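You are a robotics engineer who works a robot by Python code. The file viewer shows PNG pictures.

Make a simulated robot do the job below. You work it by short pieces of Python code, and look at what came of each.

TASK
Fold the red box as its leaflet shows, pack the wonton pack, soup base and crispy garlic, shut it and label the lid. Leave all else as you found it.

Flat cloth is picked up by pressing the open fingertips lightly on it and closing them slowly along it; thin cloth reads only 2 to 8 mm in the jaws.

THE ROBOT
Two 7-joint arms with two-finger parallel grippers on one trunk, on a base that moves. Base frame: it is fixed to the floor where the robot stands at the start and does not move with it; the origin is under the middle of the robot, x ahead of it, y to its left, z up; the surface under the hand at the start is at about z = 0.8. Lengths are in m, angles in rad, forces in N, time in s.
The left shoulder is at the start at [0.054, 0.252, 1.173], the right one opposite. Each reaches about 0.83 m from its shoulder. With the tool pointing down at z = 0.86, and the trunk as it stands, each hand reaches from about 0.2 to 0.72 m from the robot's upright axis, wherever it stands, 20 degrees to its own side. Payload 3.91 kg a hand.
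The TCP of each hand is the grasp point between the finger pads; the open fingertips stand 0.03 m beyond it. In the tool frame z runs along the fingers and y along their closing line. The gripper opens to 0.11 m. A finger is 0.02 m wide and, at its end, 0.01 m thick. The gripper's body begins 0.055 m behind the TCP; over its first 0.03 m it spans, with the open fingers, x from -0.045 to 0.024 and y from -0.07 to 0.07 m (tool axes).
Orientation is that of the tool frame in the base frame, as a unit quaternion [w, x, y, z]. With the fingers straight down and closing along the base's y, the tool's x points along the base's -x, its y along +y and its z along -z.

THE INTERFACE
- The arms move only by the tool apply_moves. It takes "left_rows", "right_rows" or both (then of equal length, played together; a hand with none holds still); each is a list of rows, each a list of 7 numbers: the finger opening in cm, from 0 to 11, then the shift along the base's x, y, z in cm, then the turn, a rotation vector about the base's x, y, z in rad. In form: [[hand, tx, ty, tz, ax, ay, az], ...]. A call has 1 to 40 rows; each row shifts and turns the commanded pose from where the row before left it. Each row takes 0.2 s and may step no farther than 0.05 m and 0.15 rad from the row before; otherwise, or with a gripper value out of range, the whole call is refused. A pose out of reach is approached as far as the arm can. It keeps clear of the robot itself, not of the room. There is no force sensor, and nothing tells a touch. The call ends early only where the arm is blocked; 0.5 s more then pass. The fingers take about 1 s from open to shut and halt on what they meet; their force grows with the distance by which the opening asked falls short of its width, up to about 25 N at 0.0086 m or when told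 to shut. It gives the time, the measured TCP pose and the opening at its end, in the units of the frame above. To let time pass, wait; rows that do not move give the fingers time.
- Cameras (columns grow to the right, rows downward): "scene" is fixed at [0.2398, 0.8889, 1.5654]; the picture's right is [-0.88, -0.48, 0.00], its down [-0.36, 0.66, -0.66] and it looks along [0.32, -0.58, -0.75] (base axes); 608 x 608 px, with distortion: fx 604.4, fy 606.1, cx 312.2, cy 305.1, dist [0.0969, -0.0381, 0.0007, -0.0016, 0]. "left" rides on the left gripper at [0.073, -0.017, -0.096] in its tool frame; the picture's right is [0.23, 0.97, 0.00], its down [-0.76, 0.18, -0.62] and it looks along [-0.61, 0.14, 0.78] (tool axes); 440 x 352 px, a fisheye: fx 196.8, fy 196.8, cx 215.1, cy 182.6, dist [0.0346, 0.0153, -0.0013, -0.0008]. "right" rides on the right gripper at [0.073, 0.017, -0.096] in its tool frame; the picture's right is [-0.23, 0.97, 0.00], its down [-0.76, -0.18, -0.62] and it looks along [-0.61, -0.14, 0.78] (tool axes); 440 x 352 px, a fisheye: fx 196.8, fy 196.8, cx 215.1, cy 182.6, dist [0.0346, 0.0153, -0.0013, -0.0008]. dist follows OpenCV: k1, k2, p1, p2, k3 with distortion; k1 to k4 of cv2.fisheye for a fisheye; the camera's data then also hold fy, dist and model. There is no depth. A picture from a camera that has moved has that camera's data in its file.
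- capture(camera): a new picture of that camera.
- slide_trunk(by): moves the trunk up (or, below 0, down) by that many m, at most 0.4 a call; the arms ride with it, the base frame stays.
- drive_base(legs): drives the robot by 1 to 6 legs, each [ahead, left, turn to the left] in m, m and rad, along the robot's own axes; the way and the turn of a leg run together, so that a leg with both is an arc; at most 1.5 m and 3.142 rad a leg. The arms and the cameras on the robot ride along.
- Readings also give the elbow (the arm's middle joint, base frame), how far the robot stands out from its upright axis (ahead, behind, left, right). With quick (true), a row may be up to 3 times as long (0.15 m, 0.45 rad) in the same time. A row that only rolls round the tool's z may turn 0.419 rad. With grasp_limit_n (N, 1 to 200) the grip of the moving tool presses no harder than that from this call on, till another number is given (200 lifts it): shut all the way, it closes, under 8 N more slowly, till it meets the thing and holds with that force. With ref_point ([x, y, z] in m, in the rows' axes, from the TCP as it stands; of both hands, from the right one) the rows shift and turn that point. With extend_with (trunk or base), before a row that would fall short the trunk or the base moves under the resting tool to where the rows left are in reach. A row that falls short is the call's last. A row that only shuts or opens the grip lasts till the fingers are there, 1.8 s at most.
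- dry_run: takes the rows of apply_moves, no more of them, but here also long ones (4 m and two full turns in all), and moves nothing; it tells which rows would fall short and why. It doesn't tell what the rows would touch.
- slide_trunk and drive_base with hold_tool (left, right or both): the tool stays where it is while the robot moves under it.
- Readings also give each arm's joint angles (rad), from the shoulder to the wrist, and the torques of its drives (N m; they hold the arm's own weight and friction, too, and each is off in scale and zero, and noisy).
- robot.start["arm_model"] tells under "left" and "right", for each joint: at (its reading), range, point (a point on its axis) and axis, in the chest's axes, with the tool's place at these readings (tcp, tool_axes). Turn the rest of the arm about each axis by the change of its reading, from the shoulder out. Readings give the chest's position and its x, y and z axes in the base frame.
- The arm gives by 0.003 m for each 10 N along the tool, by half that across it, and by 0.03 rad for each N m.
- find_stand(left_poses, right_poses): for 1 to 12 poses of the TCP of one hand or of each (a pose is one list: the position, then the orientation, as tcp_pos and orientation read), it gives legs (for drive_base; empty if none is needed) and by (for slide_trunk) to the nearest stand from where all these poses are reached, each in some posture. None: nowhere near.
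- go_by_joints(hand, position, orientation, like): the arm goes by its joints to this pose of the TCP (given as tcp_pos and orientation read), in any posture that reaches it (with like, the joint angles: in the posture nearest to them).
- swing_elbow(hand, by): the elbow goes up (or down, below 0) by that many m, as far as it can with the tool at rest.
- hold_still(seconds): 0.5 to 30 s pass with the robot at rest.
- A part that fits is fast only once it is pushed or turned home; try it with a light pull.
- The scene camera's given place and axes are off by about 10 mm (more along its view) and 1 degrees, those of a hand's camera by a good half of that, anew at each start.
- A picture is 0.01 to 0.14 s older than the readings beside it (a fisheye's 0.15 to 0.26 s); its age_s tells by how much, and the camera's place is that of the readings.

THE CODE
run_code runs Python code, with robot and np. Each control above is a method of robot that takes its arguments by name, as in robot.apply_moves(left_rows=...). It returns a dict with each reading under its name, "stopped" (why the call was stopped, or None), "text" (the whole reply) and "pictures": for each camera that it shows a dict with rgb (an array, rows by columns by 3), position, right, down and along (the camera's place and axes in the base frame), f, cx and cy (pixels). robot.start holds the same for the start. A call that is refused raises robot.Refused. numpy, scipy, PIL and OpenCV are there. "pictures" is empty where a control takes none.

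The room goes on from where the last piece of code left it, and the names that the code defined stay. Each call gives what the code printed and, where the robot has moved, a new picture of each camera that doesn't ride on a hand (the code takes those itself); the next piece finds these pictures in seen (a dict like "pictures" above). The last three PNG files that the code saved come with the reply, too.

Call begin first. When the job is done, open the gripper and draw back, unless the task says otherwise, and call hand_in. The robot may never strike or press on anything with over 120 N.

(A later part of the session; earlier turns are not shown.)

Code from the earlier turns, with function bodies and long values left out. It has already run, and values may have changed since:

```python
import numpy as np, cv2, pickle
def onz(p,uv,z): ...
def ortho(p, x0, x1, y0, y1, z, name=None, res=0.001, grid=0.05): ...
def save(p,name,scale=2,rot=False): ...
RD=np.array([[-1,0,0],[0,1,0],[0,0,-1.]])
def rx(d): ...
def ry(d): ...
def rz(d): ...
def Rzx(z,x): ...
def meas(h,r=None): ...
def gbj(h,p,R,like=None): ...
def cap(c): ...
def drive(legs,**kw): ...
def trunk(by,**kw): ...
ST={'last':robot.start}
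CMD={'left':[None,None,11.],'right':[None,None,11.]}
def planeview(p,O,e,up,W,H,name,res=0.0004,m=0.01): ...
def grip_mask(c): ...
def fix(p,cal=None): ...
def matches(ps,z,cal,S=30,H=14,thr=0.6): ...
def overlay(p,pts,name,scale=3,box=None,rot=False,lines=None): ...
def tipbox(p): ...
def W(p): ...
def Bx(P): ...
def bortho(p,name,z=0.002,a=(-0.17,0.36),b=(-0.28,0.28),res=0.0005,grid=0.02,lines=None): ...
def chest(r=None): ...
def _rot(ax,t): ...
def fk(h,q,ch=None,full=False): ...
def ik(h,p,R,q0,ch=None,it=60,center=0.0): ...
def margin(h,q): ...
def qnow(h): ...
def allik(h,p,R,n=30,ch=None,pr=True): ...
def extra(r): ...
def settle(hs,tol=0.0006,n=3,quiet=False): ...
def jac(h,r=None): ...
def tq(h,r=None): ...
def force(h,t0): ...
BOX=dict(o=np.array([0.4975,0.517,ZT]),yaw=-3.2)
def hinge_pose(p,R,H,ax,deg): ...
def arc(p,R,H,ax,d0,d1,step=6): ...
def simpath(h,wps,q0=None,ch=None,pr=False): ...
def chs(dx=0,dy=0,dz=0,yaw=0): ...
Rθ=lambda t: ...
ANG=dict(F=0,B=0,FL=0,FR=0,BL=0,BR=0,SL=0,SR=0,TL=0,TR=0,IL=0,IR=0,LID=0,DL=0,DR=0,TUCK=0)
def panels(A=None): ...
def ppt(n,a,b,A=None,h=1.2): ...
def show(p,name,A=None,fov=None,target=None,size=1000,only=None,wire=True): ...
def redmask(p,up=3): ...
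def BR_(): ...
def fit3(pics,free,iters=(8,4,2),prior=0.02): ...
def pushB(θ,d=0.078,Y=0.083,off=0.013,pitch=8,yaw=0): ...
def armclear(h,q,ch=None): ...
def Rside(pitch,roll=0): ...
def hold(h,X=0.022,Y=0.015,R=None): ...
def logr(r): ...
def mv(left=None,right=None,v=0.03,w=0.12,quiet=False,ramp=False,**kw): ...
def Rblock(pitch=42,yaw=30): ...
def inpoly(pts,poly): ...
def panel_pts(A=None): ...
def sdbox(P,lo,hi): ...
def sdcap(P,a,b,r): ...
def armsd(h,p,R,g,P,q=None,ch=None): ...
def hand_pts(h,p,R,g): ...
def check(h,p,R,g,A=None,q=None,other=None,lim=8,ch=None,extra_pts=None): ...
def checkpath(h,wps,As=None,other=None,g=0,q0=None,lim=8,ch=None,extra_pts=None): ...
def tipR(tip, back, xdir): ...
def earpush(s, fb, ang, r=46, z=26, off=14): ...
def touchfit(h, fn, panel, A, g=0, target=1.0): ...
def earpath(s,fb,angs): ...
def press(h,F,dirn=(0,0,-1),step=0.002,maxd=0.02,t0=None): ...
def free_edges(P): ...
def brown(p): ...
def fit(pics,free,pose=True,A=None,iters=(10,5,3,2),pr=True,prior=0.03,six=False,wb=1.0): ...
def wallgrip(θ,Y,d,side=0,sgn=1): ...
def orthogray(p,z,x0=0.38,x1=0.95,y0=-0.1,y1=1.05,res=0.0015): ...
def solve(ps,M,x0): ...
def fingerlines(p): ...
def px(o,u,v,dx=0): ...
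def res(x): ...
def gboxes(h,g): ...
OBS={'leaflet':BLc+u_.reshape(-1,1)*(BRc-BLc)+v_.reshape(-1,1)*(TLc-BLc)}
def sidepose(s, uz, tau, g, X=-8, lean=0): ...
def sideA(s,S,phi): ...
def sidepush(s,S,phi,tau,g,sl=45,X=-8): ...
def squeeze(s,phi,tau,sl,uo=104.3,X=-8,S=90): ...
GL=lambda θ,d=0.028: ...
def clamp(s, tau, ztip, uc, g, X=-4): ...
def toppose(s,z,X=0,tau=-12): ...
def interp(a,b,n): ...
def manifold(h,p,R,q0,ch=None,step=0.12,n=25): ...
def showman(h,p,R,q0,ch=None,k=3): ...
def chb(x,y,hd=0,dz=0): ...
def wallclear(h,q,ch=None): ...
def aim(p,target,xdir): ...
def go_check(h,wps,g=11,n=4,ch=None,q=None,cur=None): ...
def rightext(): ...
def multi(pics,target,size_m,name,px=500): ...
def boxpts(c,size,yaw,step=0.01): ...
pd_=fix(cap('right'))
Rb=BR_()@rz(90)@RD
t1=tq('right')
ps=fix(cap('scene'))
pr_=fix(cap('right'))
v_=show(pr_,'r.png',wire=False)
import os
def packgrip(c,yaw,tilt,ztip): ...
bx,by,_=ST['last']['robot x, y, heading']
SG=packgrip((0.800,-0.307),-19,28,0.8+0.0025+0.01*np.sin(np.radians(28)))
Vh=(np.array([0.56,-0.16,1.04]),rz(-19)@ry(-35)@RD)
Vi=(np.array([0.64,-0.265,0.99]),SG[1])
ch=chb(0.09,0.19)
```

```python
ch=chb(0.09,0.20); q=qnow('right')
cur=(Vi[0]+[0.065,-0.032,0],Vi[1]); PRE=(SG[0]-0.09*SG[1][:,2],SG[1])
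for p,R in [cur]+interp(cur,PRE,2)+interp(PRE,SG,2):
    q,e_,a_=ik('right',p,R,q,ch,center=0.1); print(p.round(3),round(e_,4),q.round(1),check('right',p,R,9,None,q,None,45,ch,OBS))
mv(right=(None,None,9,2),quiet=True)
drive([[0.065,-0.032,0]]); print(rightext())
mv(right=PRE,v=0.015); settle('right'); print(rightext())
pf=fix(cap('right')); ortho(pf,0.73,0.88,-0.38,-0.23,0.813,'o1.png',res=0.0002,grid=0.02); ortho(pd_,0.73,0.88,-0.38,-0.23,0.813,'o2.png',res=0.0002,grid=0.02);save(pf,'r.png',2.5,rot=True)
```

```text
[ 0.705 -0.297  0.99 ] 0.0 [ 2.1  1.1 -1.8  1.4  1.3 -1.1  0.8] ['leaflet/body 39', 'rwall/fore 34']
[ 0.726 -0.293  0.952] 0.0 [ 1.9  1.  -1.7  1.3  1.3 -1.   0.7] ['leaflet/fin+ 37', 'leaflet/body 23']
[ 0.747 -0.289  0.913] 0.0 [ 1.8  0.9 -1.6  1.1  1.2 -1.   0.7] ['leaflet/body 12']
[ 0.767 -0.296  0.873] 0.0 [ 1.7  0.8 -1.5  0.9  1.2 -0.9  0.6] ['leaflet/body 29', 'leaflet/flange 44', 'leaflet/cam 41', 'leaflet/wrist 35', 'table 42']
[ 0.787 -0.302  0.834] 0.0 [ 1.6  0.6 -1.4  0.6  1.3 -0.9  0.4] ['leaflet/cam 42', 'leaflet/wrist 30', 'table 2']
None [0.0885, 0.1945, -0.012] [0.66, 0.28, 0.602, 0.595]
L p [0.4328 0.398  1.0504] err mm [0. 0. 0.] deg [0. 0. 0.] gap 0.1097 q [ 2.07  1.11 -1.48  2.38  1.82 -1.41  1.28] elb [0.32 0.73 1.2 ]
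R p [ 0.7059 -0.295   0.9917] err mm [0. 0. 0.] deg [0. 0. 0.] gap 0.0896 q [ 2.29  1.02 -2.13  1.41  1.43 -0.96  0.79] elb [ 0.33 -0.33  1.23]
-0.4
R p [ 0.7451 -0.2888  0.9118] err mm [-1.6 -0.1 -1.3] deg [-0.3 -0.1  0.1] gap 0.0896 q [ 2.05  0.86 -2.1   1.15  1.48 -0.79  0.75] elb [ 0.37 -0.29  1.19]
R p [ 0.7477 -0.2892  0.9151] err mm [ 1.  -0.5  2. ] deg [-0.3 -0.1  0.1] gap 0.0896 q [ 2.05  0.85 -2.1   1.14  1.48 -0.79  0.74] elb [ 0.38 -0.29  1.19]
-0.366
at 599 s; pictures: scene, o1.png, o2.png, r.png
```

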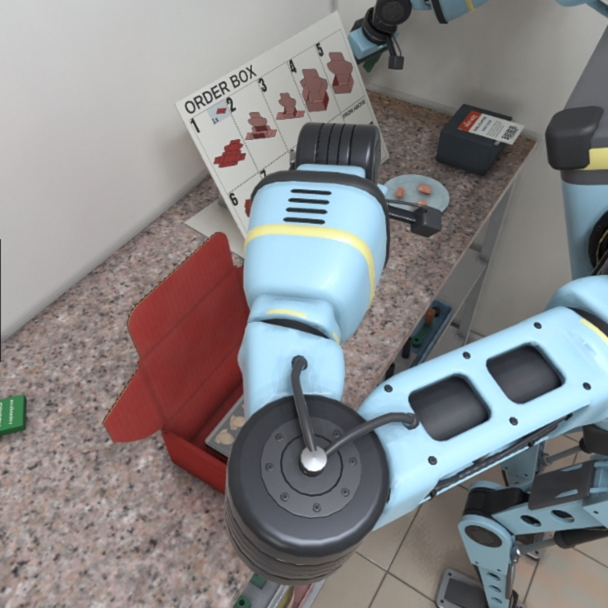

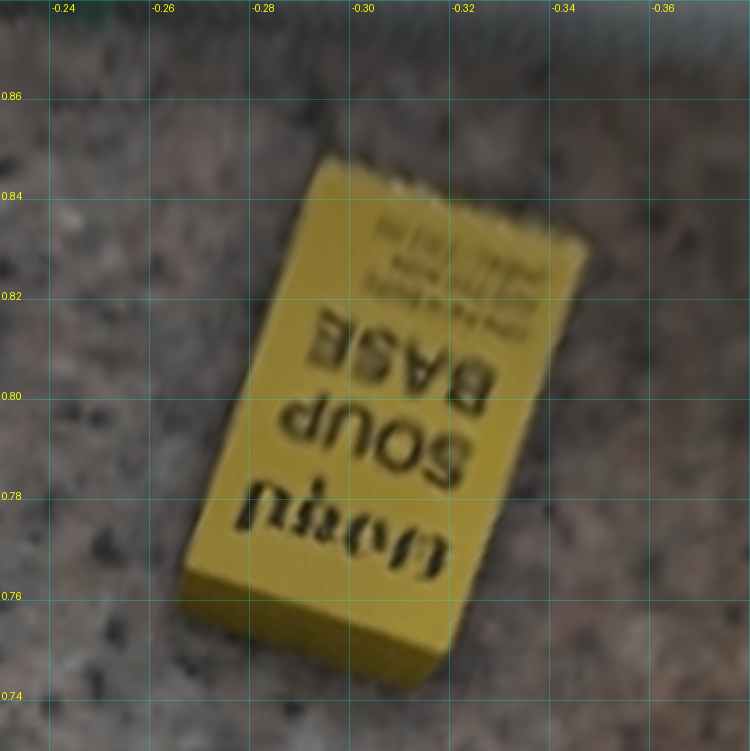

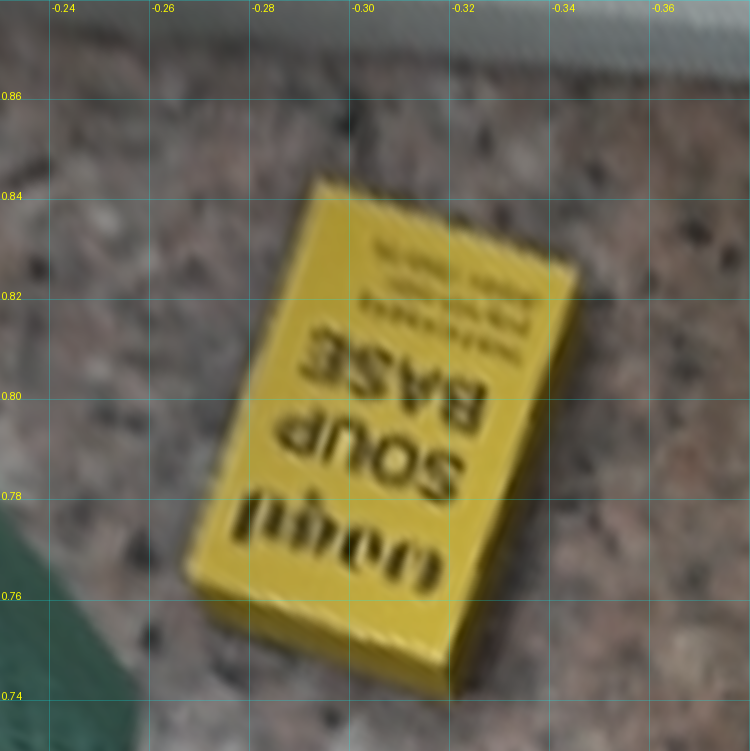

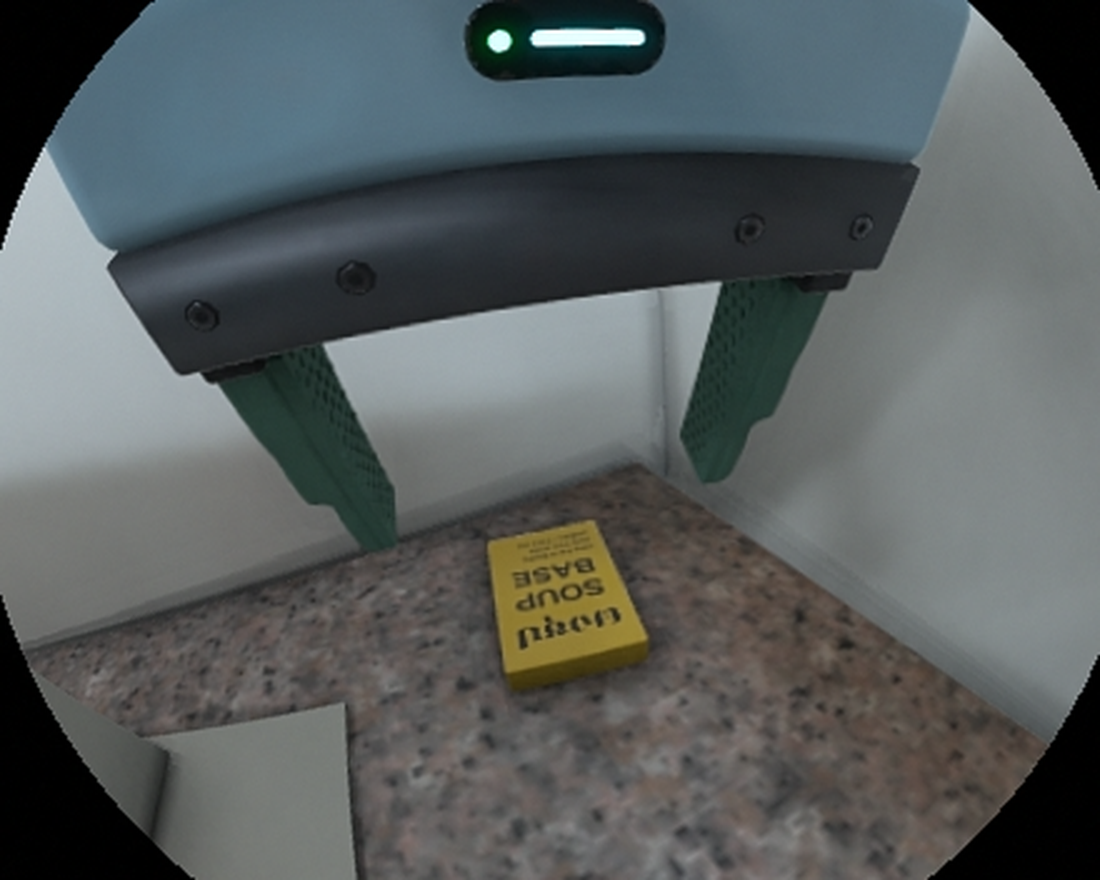

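```python
SG=packgrip((0.798,-0.307),-19,28,0.8+0.0025+0.01*np.sin(np.radians(28)))
mv(right=(SG[0]+[-0.005,0,0.02],SG[1]),v=0.015,quiet=True); settle('right')
t1=tq('right'); mv(right=SG,v=0.006,quiet=True); settle('right'); print(force('right',t1).round(1))
mv(right=(None,None,0,1),grasp_limit_n=12); mv(right=(None,None,0,2))
SGm=meas('right')
mv(right=[(SG[0]+[0,-0.003,0.03],None)],v=0.008)
pg=fix(cap('right')); save(pg,'r.png',2.5,rot=True)
mv(right=[(np.array([0.755,-0.305,0.915]),None),(np.array([0.70,-0.30,0.96]),None)],v=0.015); print(rightext())
```

```text
R p [ 0.7811 -0.3024  0.8521] err mm [ 1.4  0.  -1.6] deg [-0.3 -0.1  0.1] gap 0.0896 q [ 1.86  0.7  -1.98  0.78  1.62 -0.73  0.51] elb [ 0.41 -0.25  1.13]
R p [ 0.7846 -0.3034  0.8349] err mm [-0.1 -1.   1.2] deg [0.2 0.2 0.1] gap 0.0896 q [ 1.79  0.64 -1.93  0.65  1.67 -0.72  0.41] elb [ 0.42 -0.24  1.11]
[-0.1 -0.3  1.4]
R p [ 0.7846 -0.3032  0.8349] err mm [-0.1 -0.8  1.2] deg [0.2 0.2 0.1] gap 0.0549 q [ 1.79  0.64 -1.93  0.65  1.67 -0.72  0.41] elb [ 0.42 -0.24  1.11]
R p [ 0.7846 -0.3032  0.8349] err mm [-0.1 -0.8  1.2] deg [0.2 0.2 0.1] gap 0.0550 q [ 1.79  0.64 -1.93  0.65  1.67 -0.72  0.41] elb [ 0.42 -0.24  1.11]
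R p [ 0.7867 -0.3067  0.8631] err mm [ 2.  -1.3 -0.6] deg [0.2 0.2 0.1] gap 0.0550 q [ 1.85  0.68 -1.92  0.71  1.64 -0.77  0.43] elb [ 0.41 -0.25  1.13]
R p [ 0.7003 -0.3027  0.9622] err mm [ 0.3 -2.7  2.2] deg [0.2 0.2 0.1] gap 0.0550 q [ 2.24  1.05 -2.1   1.42  1.41 -0.92  0.78] elb [ 0.32 -0.33  1.21]
-0.406
at 612 s; pictures: scene, r.png
```

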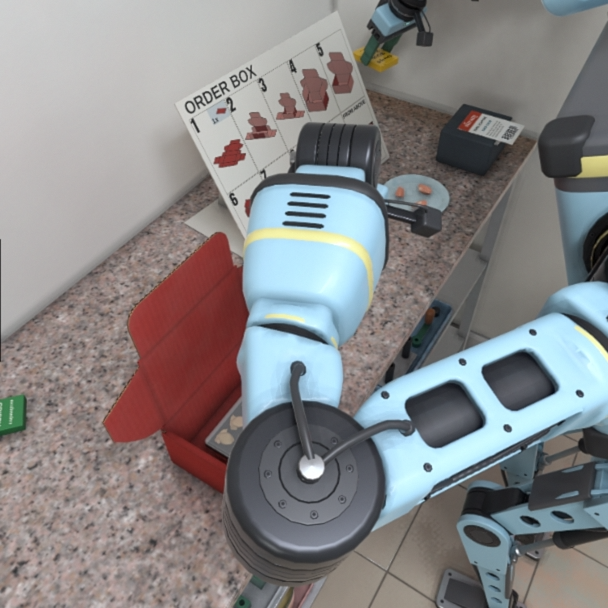

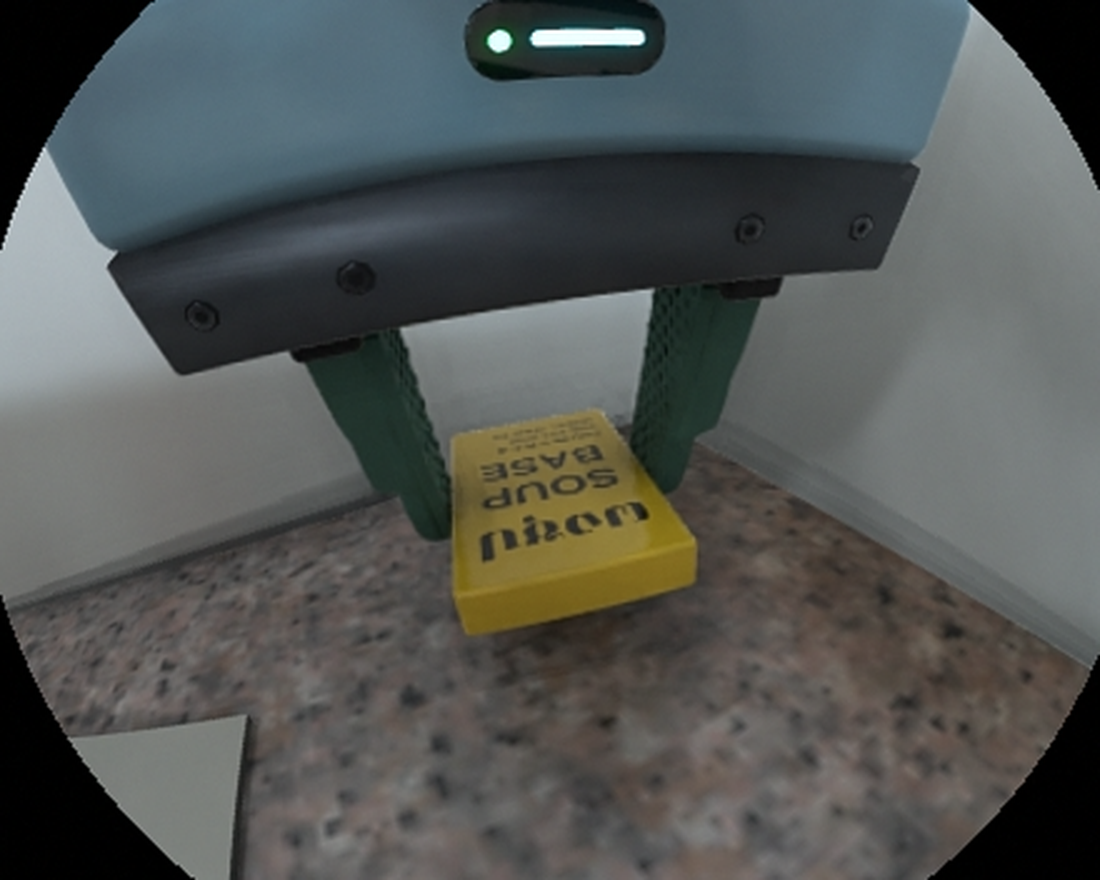

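```python
drive([[-0.07,0.035,0]]); print(rightext())
go_check('right',[(np.array([0.57,-0.24,1.0]),SG[1])],g=5.5)
mv(right=(np.array([0.575,-0.24,1.0]),None),v=0.02); print(rightext())
drive([[0,0.30,0]])
def placegrip(X,Y,tilt,ztip,yaw=0): return packgrip(W([X,Y,0])[:2],BOX['yaw']+yaw,tilt,0.8+ztip)
PL=placegrip(0.002,-0.037,28,0.035); PLh=(PL[0]+[-0.015,0,0.10],PL[1])
go_check('right',[(np.array([0.48,0.2,1.0]),PL[1]),(np.array([0.48,0.45,0.99]),PL[1]),PLh,PL],g=6.5)
mv(right=[(np.array([0.48,0.2,1.0]),PL[1]),(np.array([0.48,0.45,0.99]),PL[1]),PLh],v=0.025); settle('right')
ps=fix(cap('scene')); pr_=fix(cap('right')); pl=fix(cap('left'))
fit([ps,pr_,pl],['F']); show(pr_,'r.png',wire=True); show(pl,'l.png',wire=False)
```

```text
None [0.0208, 0.2363, -0.014] [0.648, 0.28, 0.603, 0.599]
L p [0.3629 0.4359 1.0512] err mm [0. 0. 0.] deg [0. 0. 0.] gap 0.1097 q [ 2.07  1.11 -1.44  2.38  1.84 -1.43  1.28] elb [0.26 0.77 1.2 ]
R p [ 0.6315 -0.2663  0.9629] err mm [0. 0. 0.] deg [0. 0. 0.] gap 0.0550 q [ 2.24  1.05 -2.1   1.42  1.41 -0.92  0.78] elb [ 0.26 -0.3   1.21]
-0.363
[ 0.57 -0.24  1.  ] q [ 1.9  1.3 -1.5  1.7  1.2 -1.3  0.9] m 0.75  elb [ 0.2  -0.33  1.16] hand ymin -0.306 []
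R p [ 0.5764 -0.2387  0.9982] err mm [ 1.4  1.3 -1.8] deg [0.  0.1 0. ] gap 0.0550 q [ 2.36  1.21 -2.08  1.73  1.3  -1.08  0.92] elb [ 0.21 -0.32  1.22]
-0.389
None [0.0228, 0.5291, -0.007] [0.592, 0.28, 0.603, 0.624]
L p [0.3661 0.7301 1.0495] err mm [0. 0. 0.] deg [0. 0. 0.] gap 0.1097 q [ 2.07  1.11 -1.44  2.38  1.84 -1.43  1.28] elb [0.25 1.06 1.19]
R p [0.578  0.0557 0.9964] err mm [0. 0. 0.] deg [0. 0. 0.] gap 0.0550 q [ 2.36  1.21 -2.08  1.73  1.3  -1.08  0.92] elb [ 0.21 -0.03  1.21]
[0.48 0.2  1.  ] q [ 1.9  1.3 -1.5  2.3  1.1 -1.4  1.1] m 0.24  elb [ 0.2  -0.03  1.16] hand ymin 0.130 []
[0.48 0.45 0.99] q [ 2.   0.5 -1.6  2.1  1.1 -1.6  1.7] m 0.39  elb [0.38 0.15 1.18] hand ymin 0.380 []
[0.486 0.485 0.961] q [ 2.   0.4 -1.7  2.   1.  -1.5  1.8] m 0.48  elb [0.4  0.19 1.17] hand ymin 0.415 []
[0.501 0.485 0.861] q [ 1.7  0.3 -1.7  1.9  0.8 -1.5  1.7] m 0.54  elb [0.39 0.19 1.09] hand ymin 0.415 []
R p [0.4873 0.4862 0.9619] err mm [1.2 1.  0.4] deg [-0.3 -0.3 -0.1] gap 0.0550 q [ 2.18  0.3  -1.91  2.02  1.13 -1.36  1.88] elb [0.4  0.2  1.23]
R p [0.485  0.4852 0.9601] err mm [-1.1  0.  -1.4] deg [ 0.  -0.3  0.1] gap 0.0550 q [ 2.18  0.3  -1.92  2.03  1.13 -1.35  1.89] elb [0.39 0.2  1.23]
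box [0.5154 0.5208 0.8   ] -3.68  {'F': 86.4} n [199, 199, 188] [210, 218, 99] med px 1.05
at 624 s; pictures: scene, r.png, l.png
```

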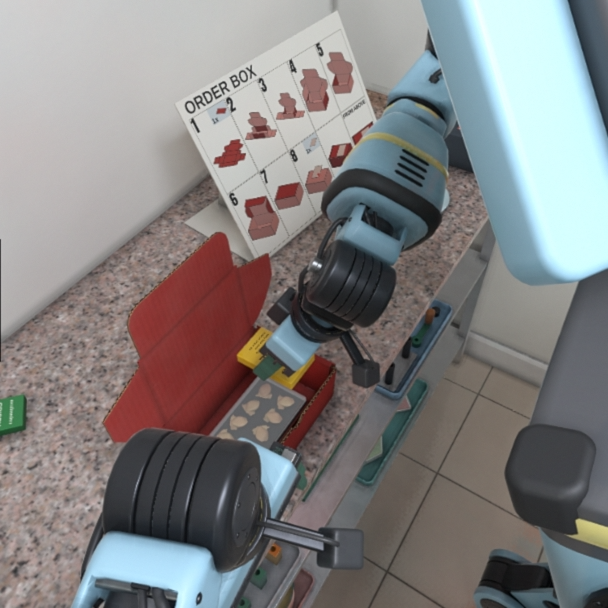

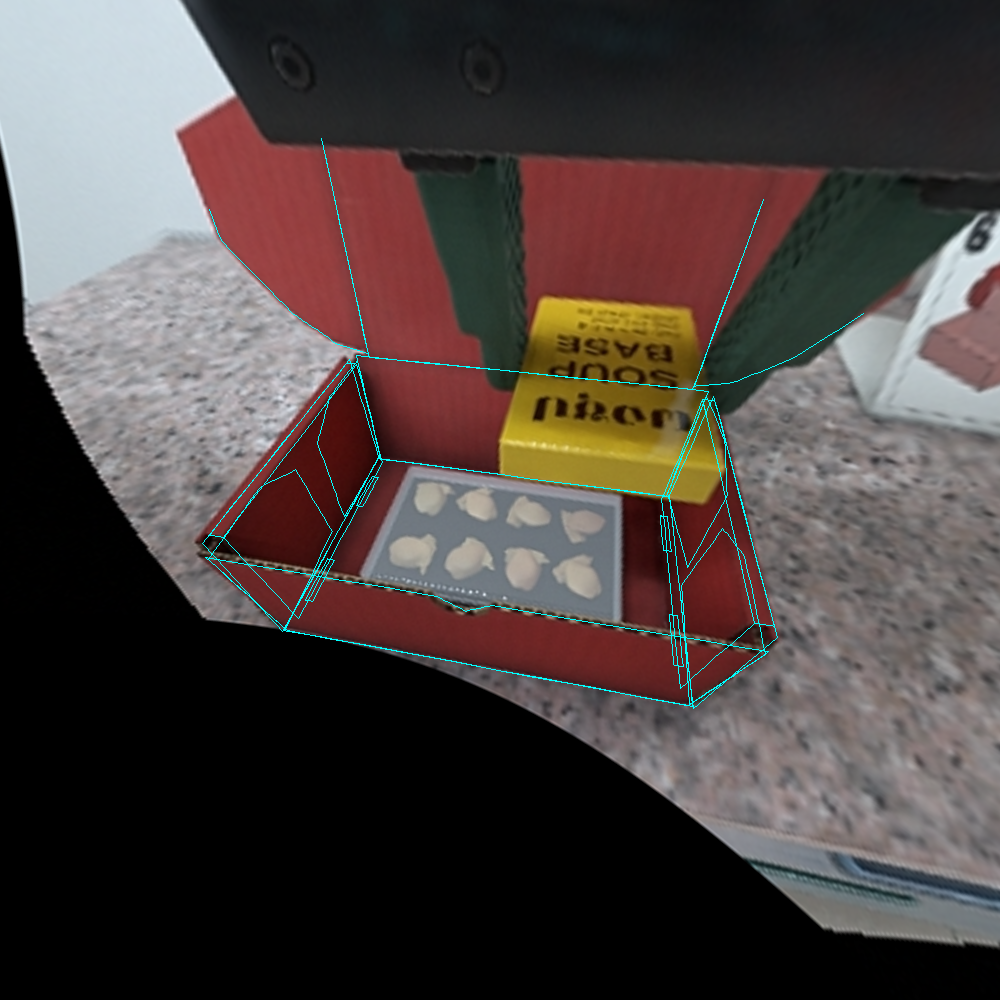

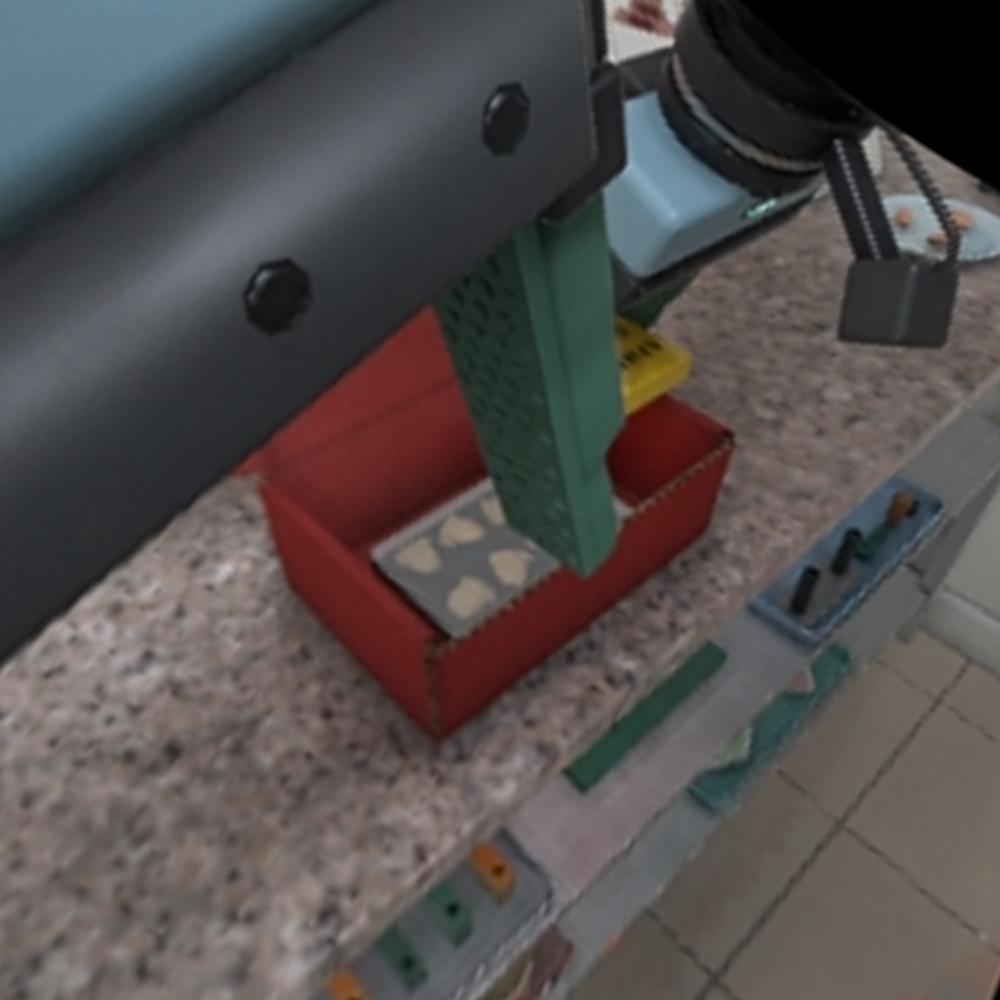

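```python
BOX['o']=np.array([0.5156,0.5208,0.8]); BOX['yaw']=-4.0
PL=placegrip(0.005,-0.036,28,0.046)
mv(right=(PL[0]+[0,0,0.03],PL[1]),v=0.012,quiet=True); settle('right',quiet=True)
mv(right=PL,v=0.008); t1=tq('right')
for k in range(1,13):
    mv(right=[(PL[0]-[0,0,0.002*k],None)],quiet=True); f=force('right',t1); pm,Rm=meas('right'); print(k,'tip z %.1f'%((pm+0.03*Rm[:,2])[2]*1000-800),f.round(1))
    if f[2]>3: break
mv(right=(CMD['right'][0]+[0,0,0.002],None),quiet=True)
mv(right=(None,None,6.8,4))
mv(right=[(CMD['right'][0]+[-0.003,0,0.03],None),(CMD['right'][0]+[-0.03,0,0.11],None)],v=0.012)
ps=fix(cap('scene')); pr_=fix(cap('right')); show(pr_,'r.png',wire=False)
```

```text
R p [0.5058 0.4868 0.873 ] err mm [1.8 1.3 0.5] deg [-0.  -0.2 -0.1] gap 0.0550 q [ 2.02  0.25 -2.03  1.88  0.95 -1.25  1.91] elb [0.4  0.21 1.17]
1 tip z 42.8 [-0.8 -1.   0.7]
2 tip z 42.2 [-0.5 -1.4  1.4]
3 tip z 38.7 [-0.  -0.3  0. ]
4 tip z 35.6 [-0.5 -0.8  0.9]
5 tip z 35.2 [-0.4 -1.5  0.8]
6 tip z 34.5 [ 0.4  0.8 -0.2]
7 tip z 33.7 [ 1.1 -0.3  3.5]
R p [0.5049 0.4865 0.8595] err mm [ 0.9  1.  -1. ] deg [ 0.1 -0.3 -0.1] gap 0.0682 q [ 2.    0.25 -2.04  1.87  0.92 -1.24  1.91] elb [0.4  0.22 1.16]
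R p [0.4744 0.4841 0.9716] err mm [ 0.4 -1.4  1.1] deg [ 0.1 -0.3 -0.1] gap 0.0682 q [ 2.22  0.3  -1.91  2.07  1.16 -1.37  1.91] elb [0.4  0.2  1.24]
at 636 s; pictures: scene, r.png
```

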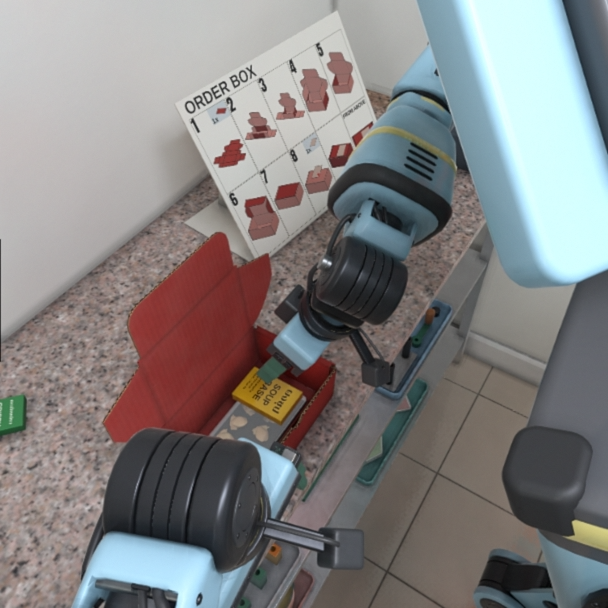

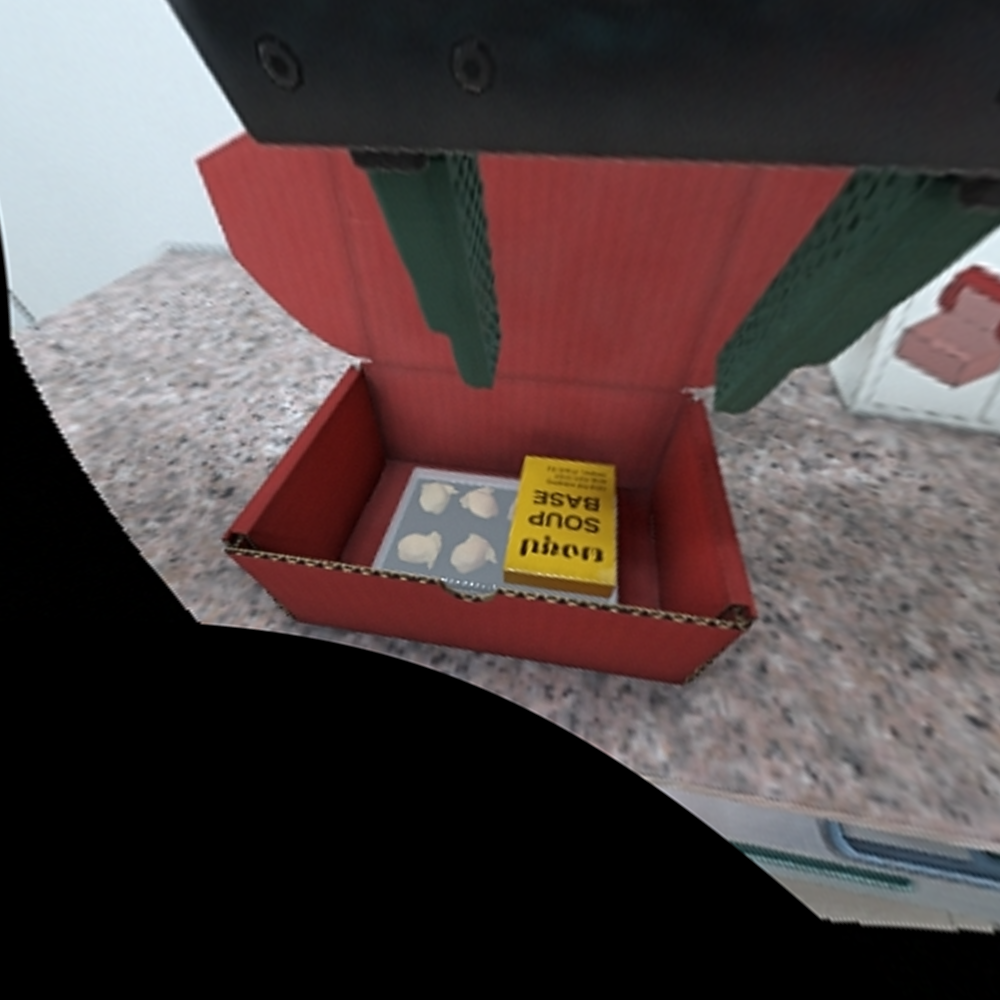

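```python
bx,by,_=ST['last']['robot x, y, heading']
V1=aim([0.62,0.84,1.02],[0.86,0.66,0.80],[-1,0.3,0]); V2=aim([0.74,0.76,0.97],[0.87,0.66,0.80],[-1,0.6,0])
go_check('left',[(np.array([0.45,0.83,1.05]),CMD['left'][1]),V1,V2])
mv(right=(np.array([0.43,0.32,1.02]),rx(10)@RD,11),left=[(np.array([0.45,0.83,1.05]),None),V1],v=0.03,grasp_limit_n=200); settle('left',quiet=True)
ga=fix(cap('left')); ps=fix(cap('scene')); ortho(ga,0.70,1.0,0.52,0.85,0.8,'o1.png',res=0.0004); save(ga,'l.png',2.5,rot=True)
```

```text
[0.45 0.83 1.05] q [ 2.   1.2 -1.4  2.   1.8 -1.6  0.8] m 0.45  elb [0.22 1.08 1.18] hand ymin 0.759 []
[0.62 0.84 1.02] q [ 1.6  1.2 -1.2  1.8  1.5 -0.7  0.5] m 0.71  elb [0.23 1.08 1.12] hand ymin 0.768 []
[0.74 0.76 0.97] q [ 1.6  0.7 -1.2  1.2  1.4 -0.9 -0.1] m 1.06  elb [0.35 0.96 1.09] hand ymin 0.689 []
L p [0.62   0.8371 1.0227] err mm [ 0.  -2.9  2.7] deg [-0.1  0.3  0. ] gap 0.1097 q [ 1.7   1.2  -1.36  1.79  1.54 -0.62  0.47] elb [0.22 1.08 1.14]
R p [0.4325 0.32   1.0219] err mm [2.5 0.  1.9] deg [-0.1 -0.1 -0. ] gap 0.1100 q [ 2.23  0.96 -1.79  2.14  1.77 -1.33  1.15] elb [0.28 0.02 1.23]
at 640 s; pictures: scene, o1.png, l.png
```

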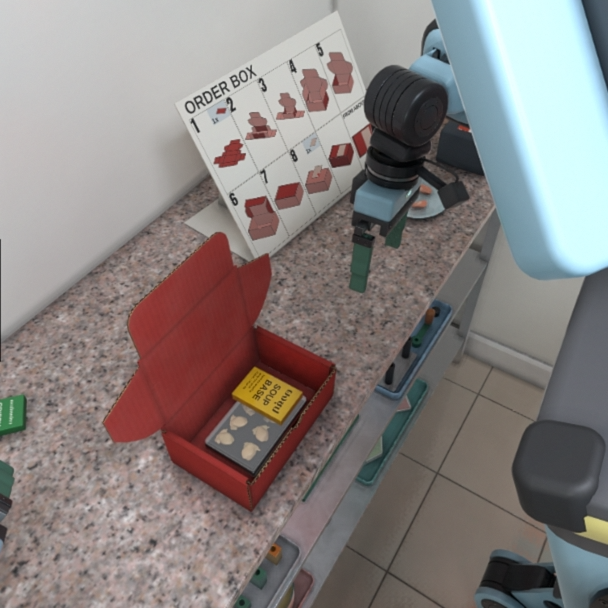

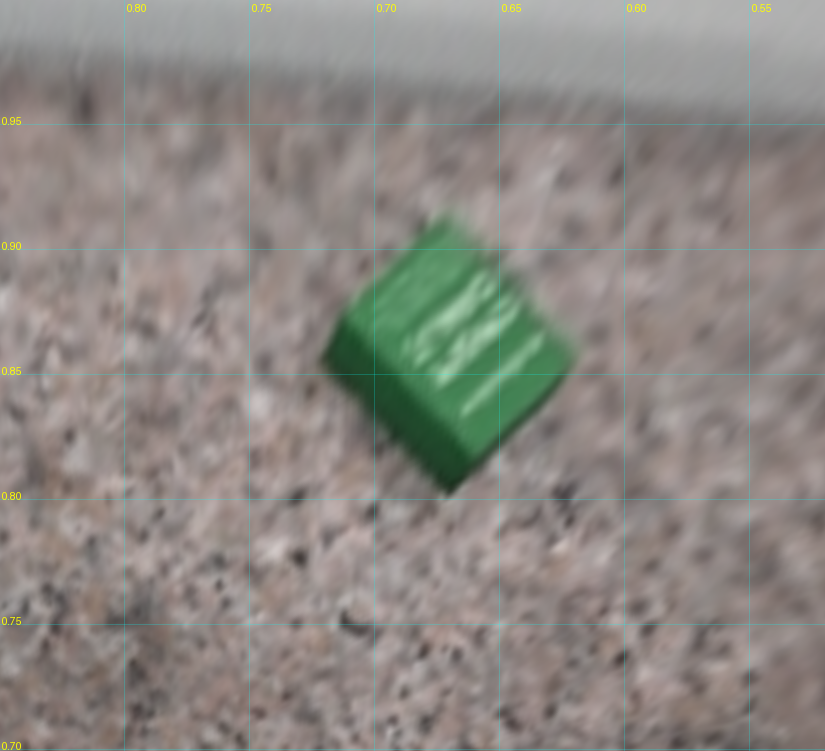

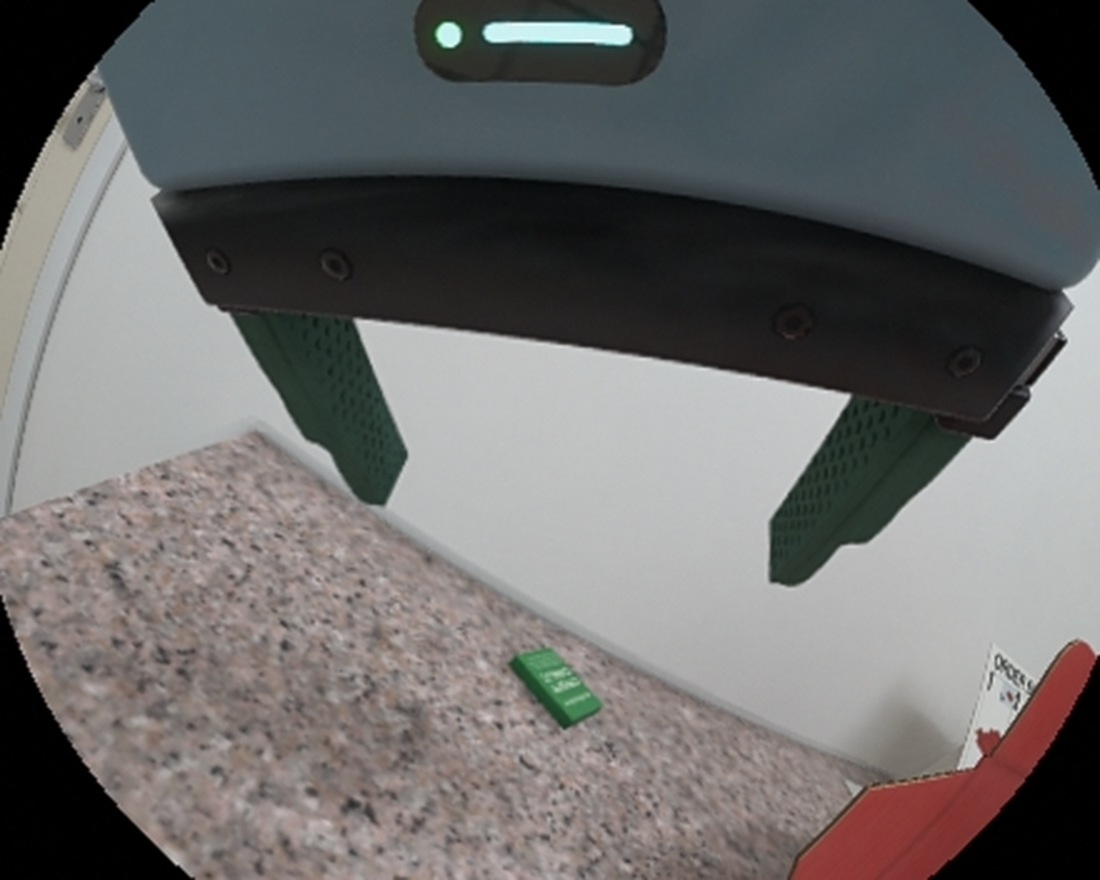

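```python
GG=packgrip((0.846,0.672),-48,30,0.8+0.0025+0.005); PRE=(GG[0]-0.09*GG[1][:,2]+[0,0,0.0],GG[1])
mv(right=(np.array([0.37,0.30,1.04]),None),v=0.03,quiet=True)
drive([[0.09,0,0]])
go_check('left',[PRE,GG])
mv(left=PRE+(11,),v=0.025); settle('left')
gb=fix(cap('left')); ortho(gb,0.77,0.92,0.60,0.75,0.812,'o1.png',res=0.0002,grid=0.02); ortho(ga,0.77,0.92,0.60,0.75,0.812,'o2.png',res=0.0002,grid=0.02); save(gb,'l.png',2.5,rot=True)
```

```text
None [0.1137, 0.5277, -0.01] [0.638, 0.28, 0.621, 0.602]
L p [0.7102 0.8392 1.0188] err mm [0. 0. 0.] deg [0. 0. 0.] gap 0.1097 q [ 1.69  1.2  -1.36  1.78  1.55 -0.61  0.44] elb [0.31 1.08 1.14]
R p [0.4645 0.301  1.0401] err mm [0. 0. 0.] deg [0. 0. 0.] gap 0.1100 q [ 2.28  1.1  -1.74  2.35  1.81 -1.39  1.22] elb [ 0.33 -0.01  1.23]
[0.806 0.717 0.911] q [ 1.7  0.5 -1.3  1.1  1.5 -1.  -0.4] m 0.92  elb [0.46 0.92 1.09] hand ymin 0.656 []
[0.836 0.683 0.833] q [ 1.6  0.2 -1.2  0.6  1.4 -1.  -0.6] m 0.55  elb [0.48 0.82 1.06] hand ymin 0.622 ['table 2']
L p [0.8063 0.7186 0.9113] err mm [ 0.4  2.  -0.1] deg [-0.1 -0.1 -0.1] gap 0.1097 q [ 1.75  0.53 -1.48  1.06  1.6  -0.96 -0.37] elb [0.47 0.92 1.12]
L p [0.8071 0.7179 0.9118] err mm [1.2 1.3 0.4] deg [ 0.1  0.  -0.1] gap 0.1097 q [ 1.75  0.53 -1.48  1.06  1.6  -0.97 -0.36] elb [0.47 0.92 1.11]
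at 647 s; pictures: scene, o1.png, o2.png, l.png
```

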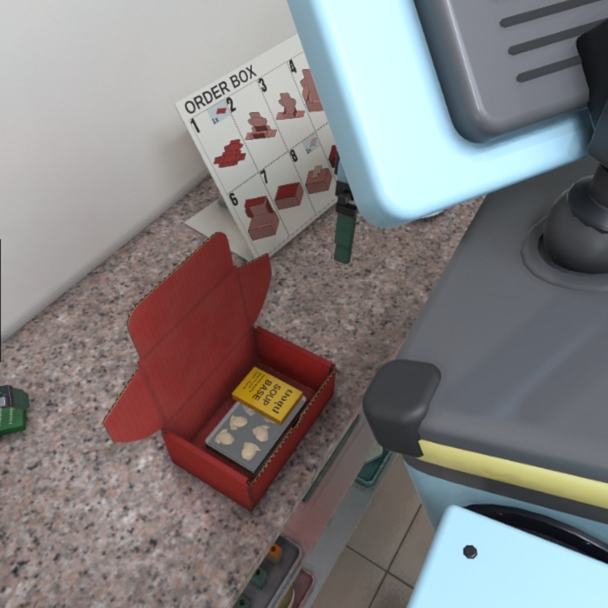

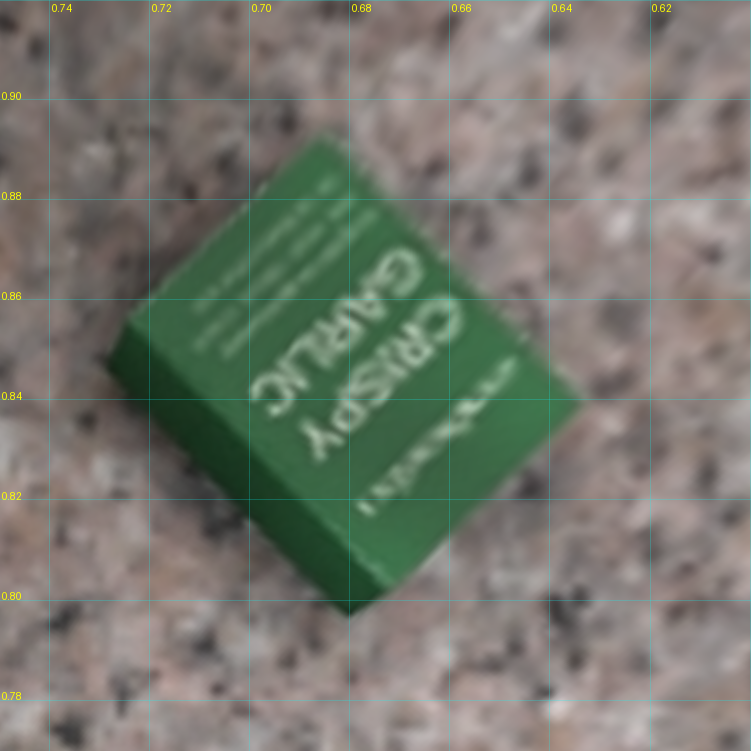

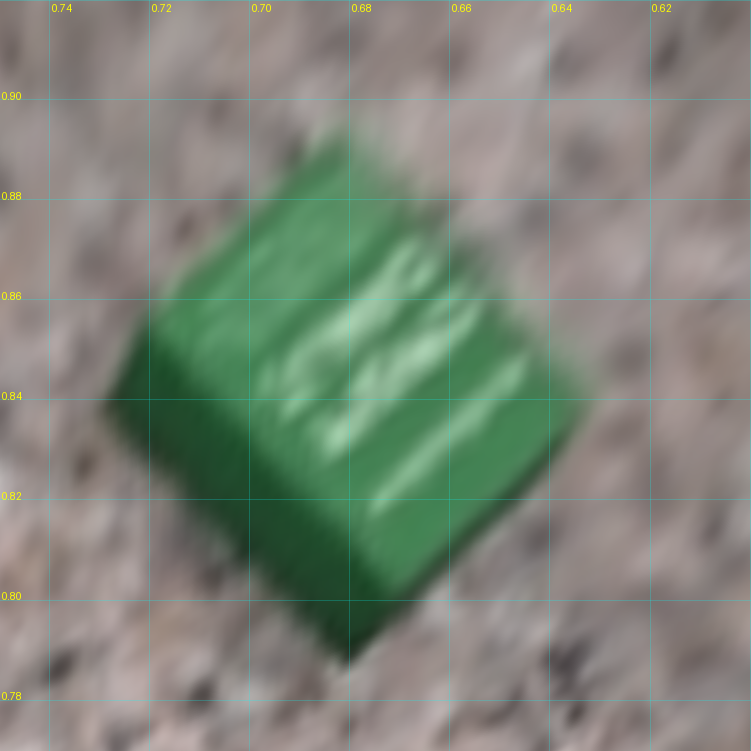

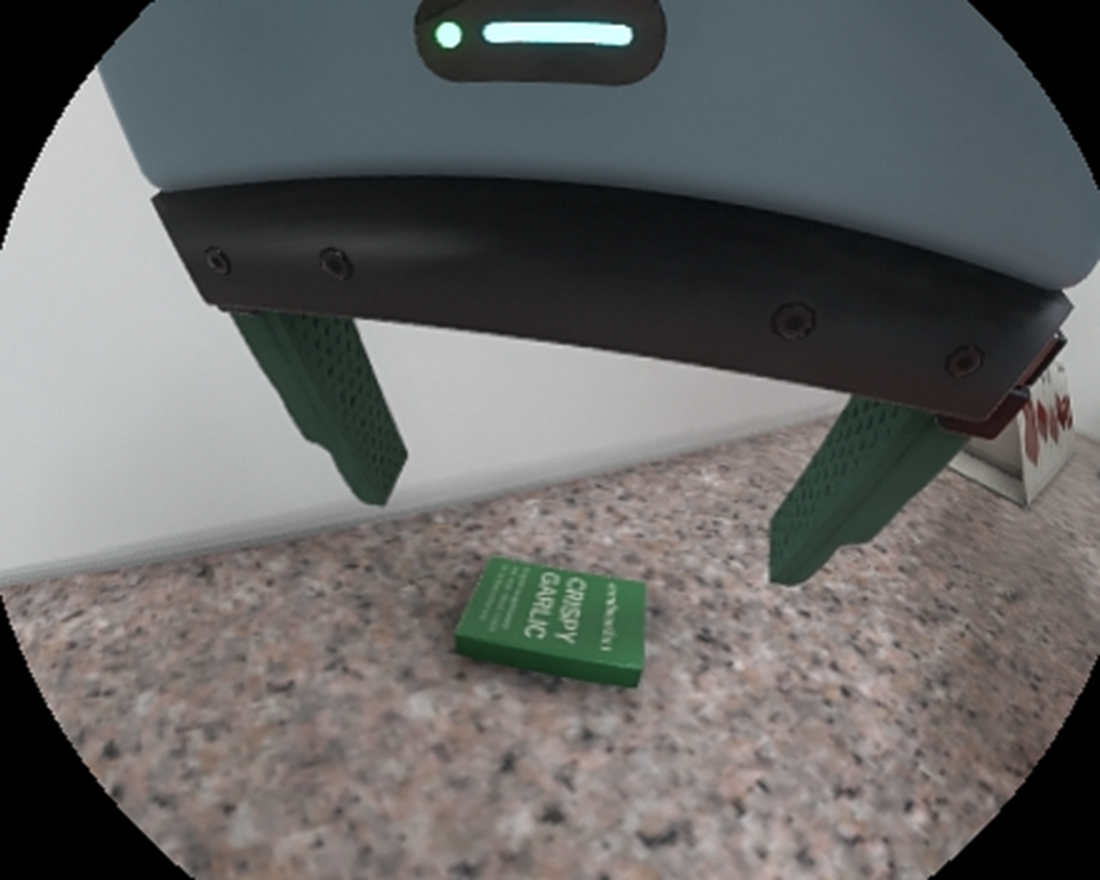

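```python
GG=packgrip((0.848,0.678),-45.5,30,0.8+0.0025+0.005)
mv(left=(GG[0]+[-0.004,0.004,0.02],GG[1],10.5),v=0.015,quiet=True); settle('left',quiet=True)
t1=tq('left'); mv(left=GG,v=0.006,quiet=True); settle('left'); print(force('left',t1).round(1))
mv(left=(None,None,0,1),grasp_limit_n=12); mv(left=(None,None,0,2))
pm,Rm=meas('left'); print('tip z',(pm+0.03*Rm[:,2])[2])
mv(left=[(GG[0]+[0,0,0.03],None)],v=0.008,quiet=True)
mv(left=[(np.array([0.78,0.80,0.97]),None)],v=0.02)
gc=fix(cap('left')); save(gc,'l.png',2.5,rot=True)
drive([[-0.09,0,0]])
PL=placegrip(-0.002,0.030,30,0.046,yaw=-90); PLh=(PL[0]+[-0.015,0,0.09],PL[1])
path=[(np.array([0.55,0.82,0.98]),rz(-70)@ry(-30)@RD),(np.array([0.48,0.74,0.98]),PL[1]),PLh,PL]
go_check('left',path,g=8.5,n=6)
```

```text
L p [0.837  0.6884 0.8336] err mm [-0.5 -0.3  0.1] deg [ 0.1 -0.4 -0.3] gap 0.1047 q [ 1.63  0.28 -1.42  0.64  1.61 -0.87 -0.55] elb [0.48 0.84 1.07]
[ 2.4 -0.4 -1. ]
L p [0.837  0.6883 0.8337] err mm [-0.5 -0.4  0.2] deg [ 0.1 -0.4 -0.3] gap 0.0744 q [ 1.63  0.28 -1.42  0.64  1.6  -0.87 -0.55] elb [0.48 0.84 1.07]
L p [0.837  0.6883 0.8337] err mm [-0.5 -0.4  0.2] deg [-0.1 -0.3 -0.3] gap 0.0744 q [ 1.63  0.28 -1.42  0.64  1.6  -0.87 -0.55] elb [0.48 0.84 1.07]
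tip z 0.8077970060371268
L p [0.7765 0.7999 0.9698] err mm [-3.5 -0.1 -0.2] deg [-0.1 -0.4 -0.2] gap 0.0744 q [ 1.81  0.78 -1.44  1.27  1.63 -1.05 -0.35] elb [0.43 0.99 1.14]
None [0.0233, 0.5284, -0.01] [0.712, 0.28, 0.532, 0.602]
L p [0.6894 0.801  0.9685] err mm [0. 0. 0.] deg [0. 0. 0.] gap 0.0744 q [ 1.81  0.78 -1.44  1.27  1.63 -1.05 -0.35] elb [0.34 0.99 1.14]
R p [0.3747 0.3009 1.04  ] err mm [0. 0. 0.] deg [0. 0. 0.] gap 0.1100 q [ 2.28  1.1  -1.74  2.35  1.81 -1.39  1.22] elb [ 0.24 -0.01  1.23]
[0.55 0.82 0.98] q [ 1.6  1.1 -1.2  1.7  1.7 -1.2 -0.6] m 0.77  elb [0.25 1.06 1.12] hand ymin 0.780 []
[0.48 0.74 0.98] q [ 1.6  1.  -1.2  1.9  1.8 -1.3 -0.8] m 0.58  elb [0.27 1.05 1.11] hand ymin 0.713 []
[0.502 0.566 0.962] q [ 1.6  0.6 -1.3  1.8  1.6 -1.2 -0.5] m 0.73  elb [0.36 0.93 1.09] hand ymin 0.539 []
[0.517 0.566 0.872] q [ 1.5  0.5 -1.3  1.6  1.5 -1.1 -0.6] m 0.86  elb [0.35 0.92 1.04] hand ymin 0.539 ['F/fin- 12', 'LID/body 5', 'DL/body 5']
at 659 s; pictures: scene, l.png
```

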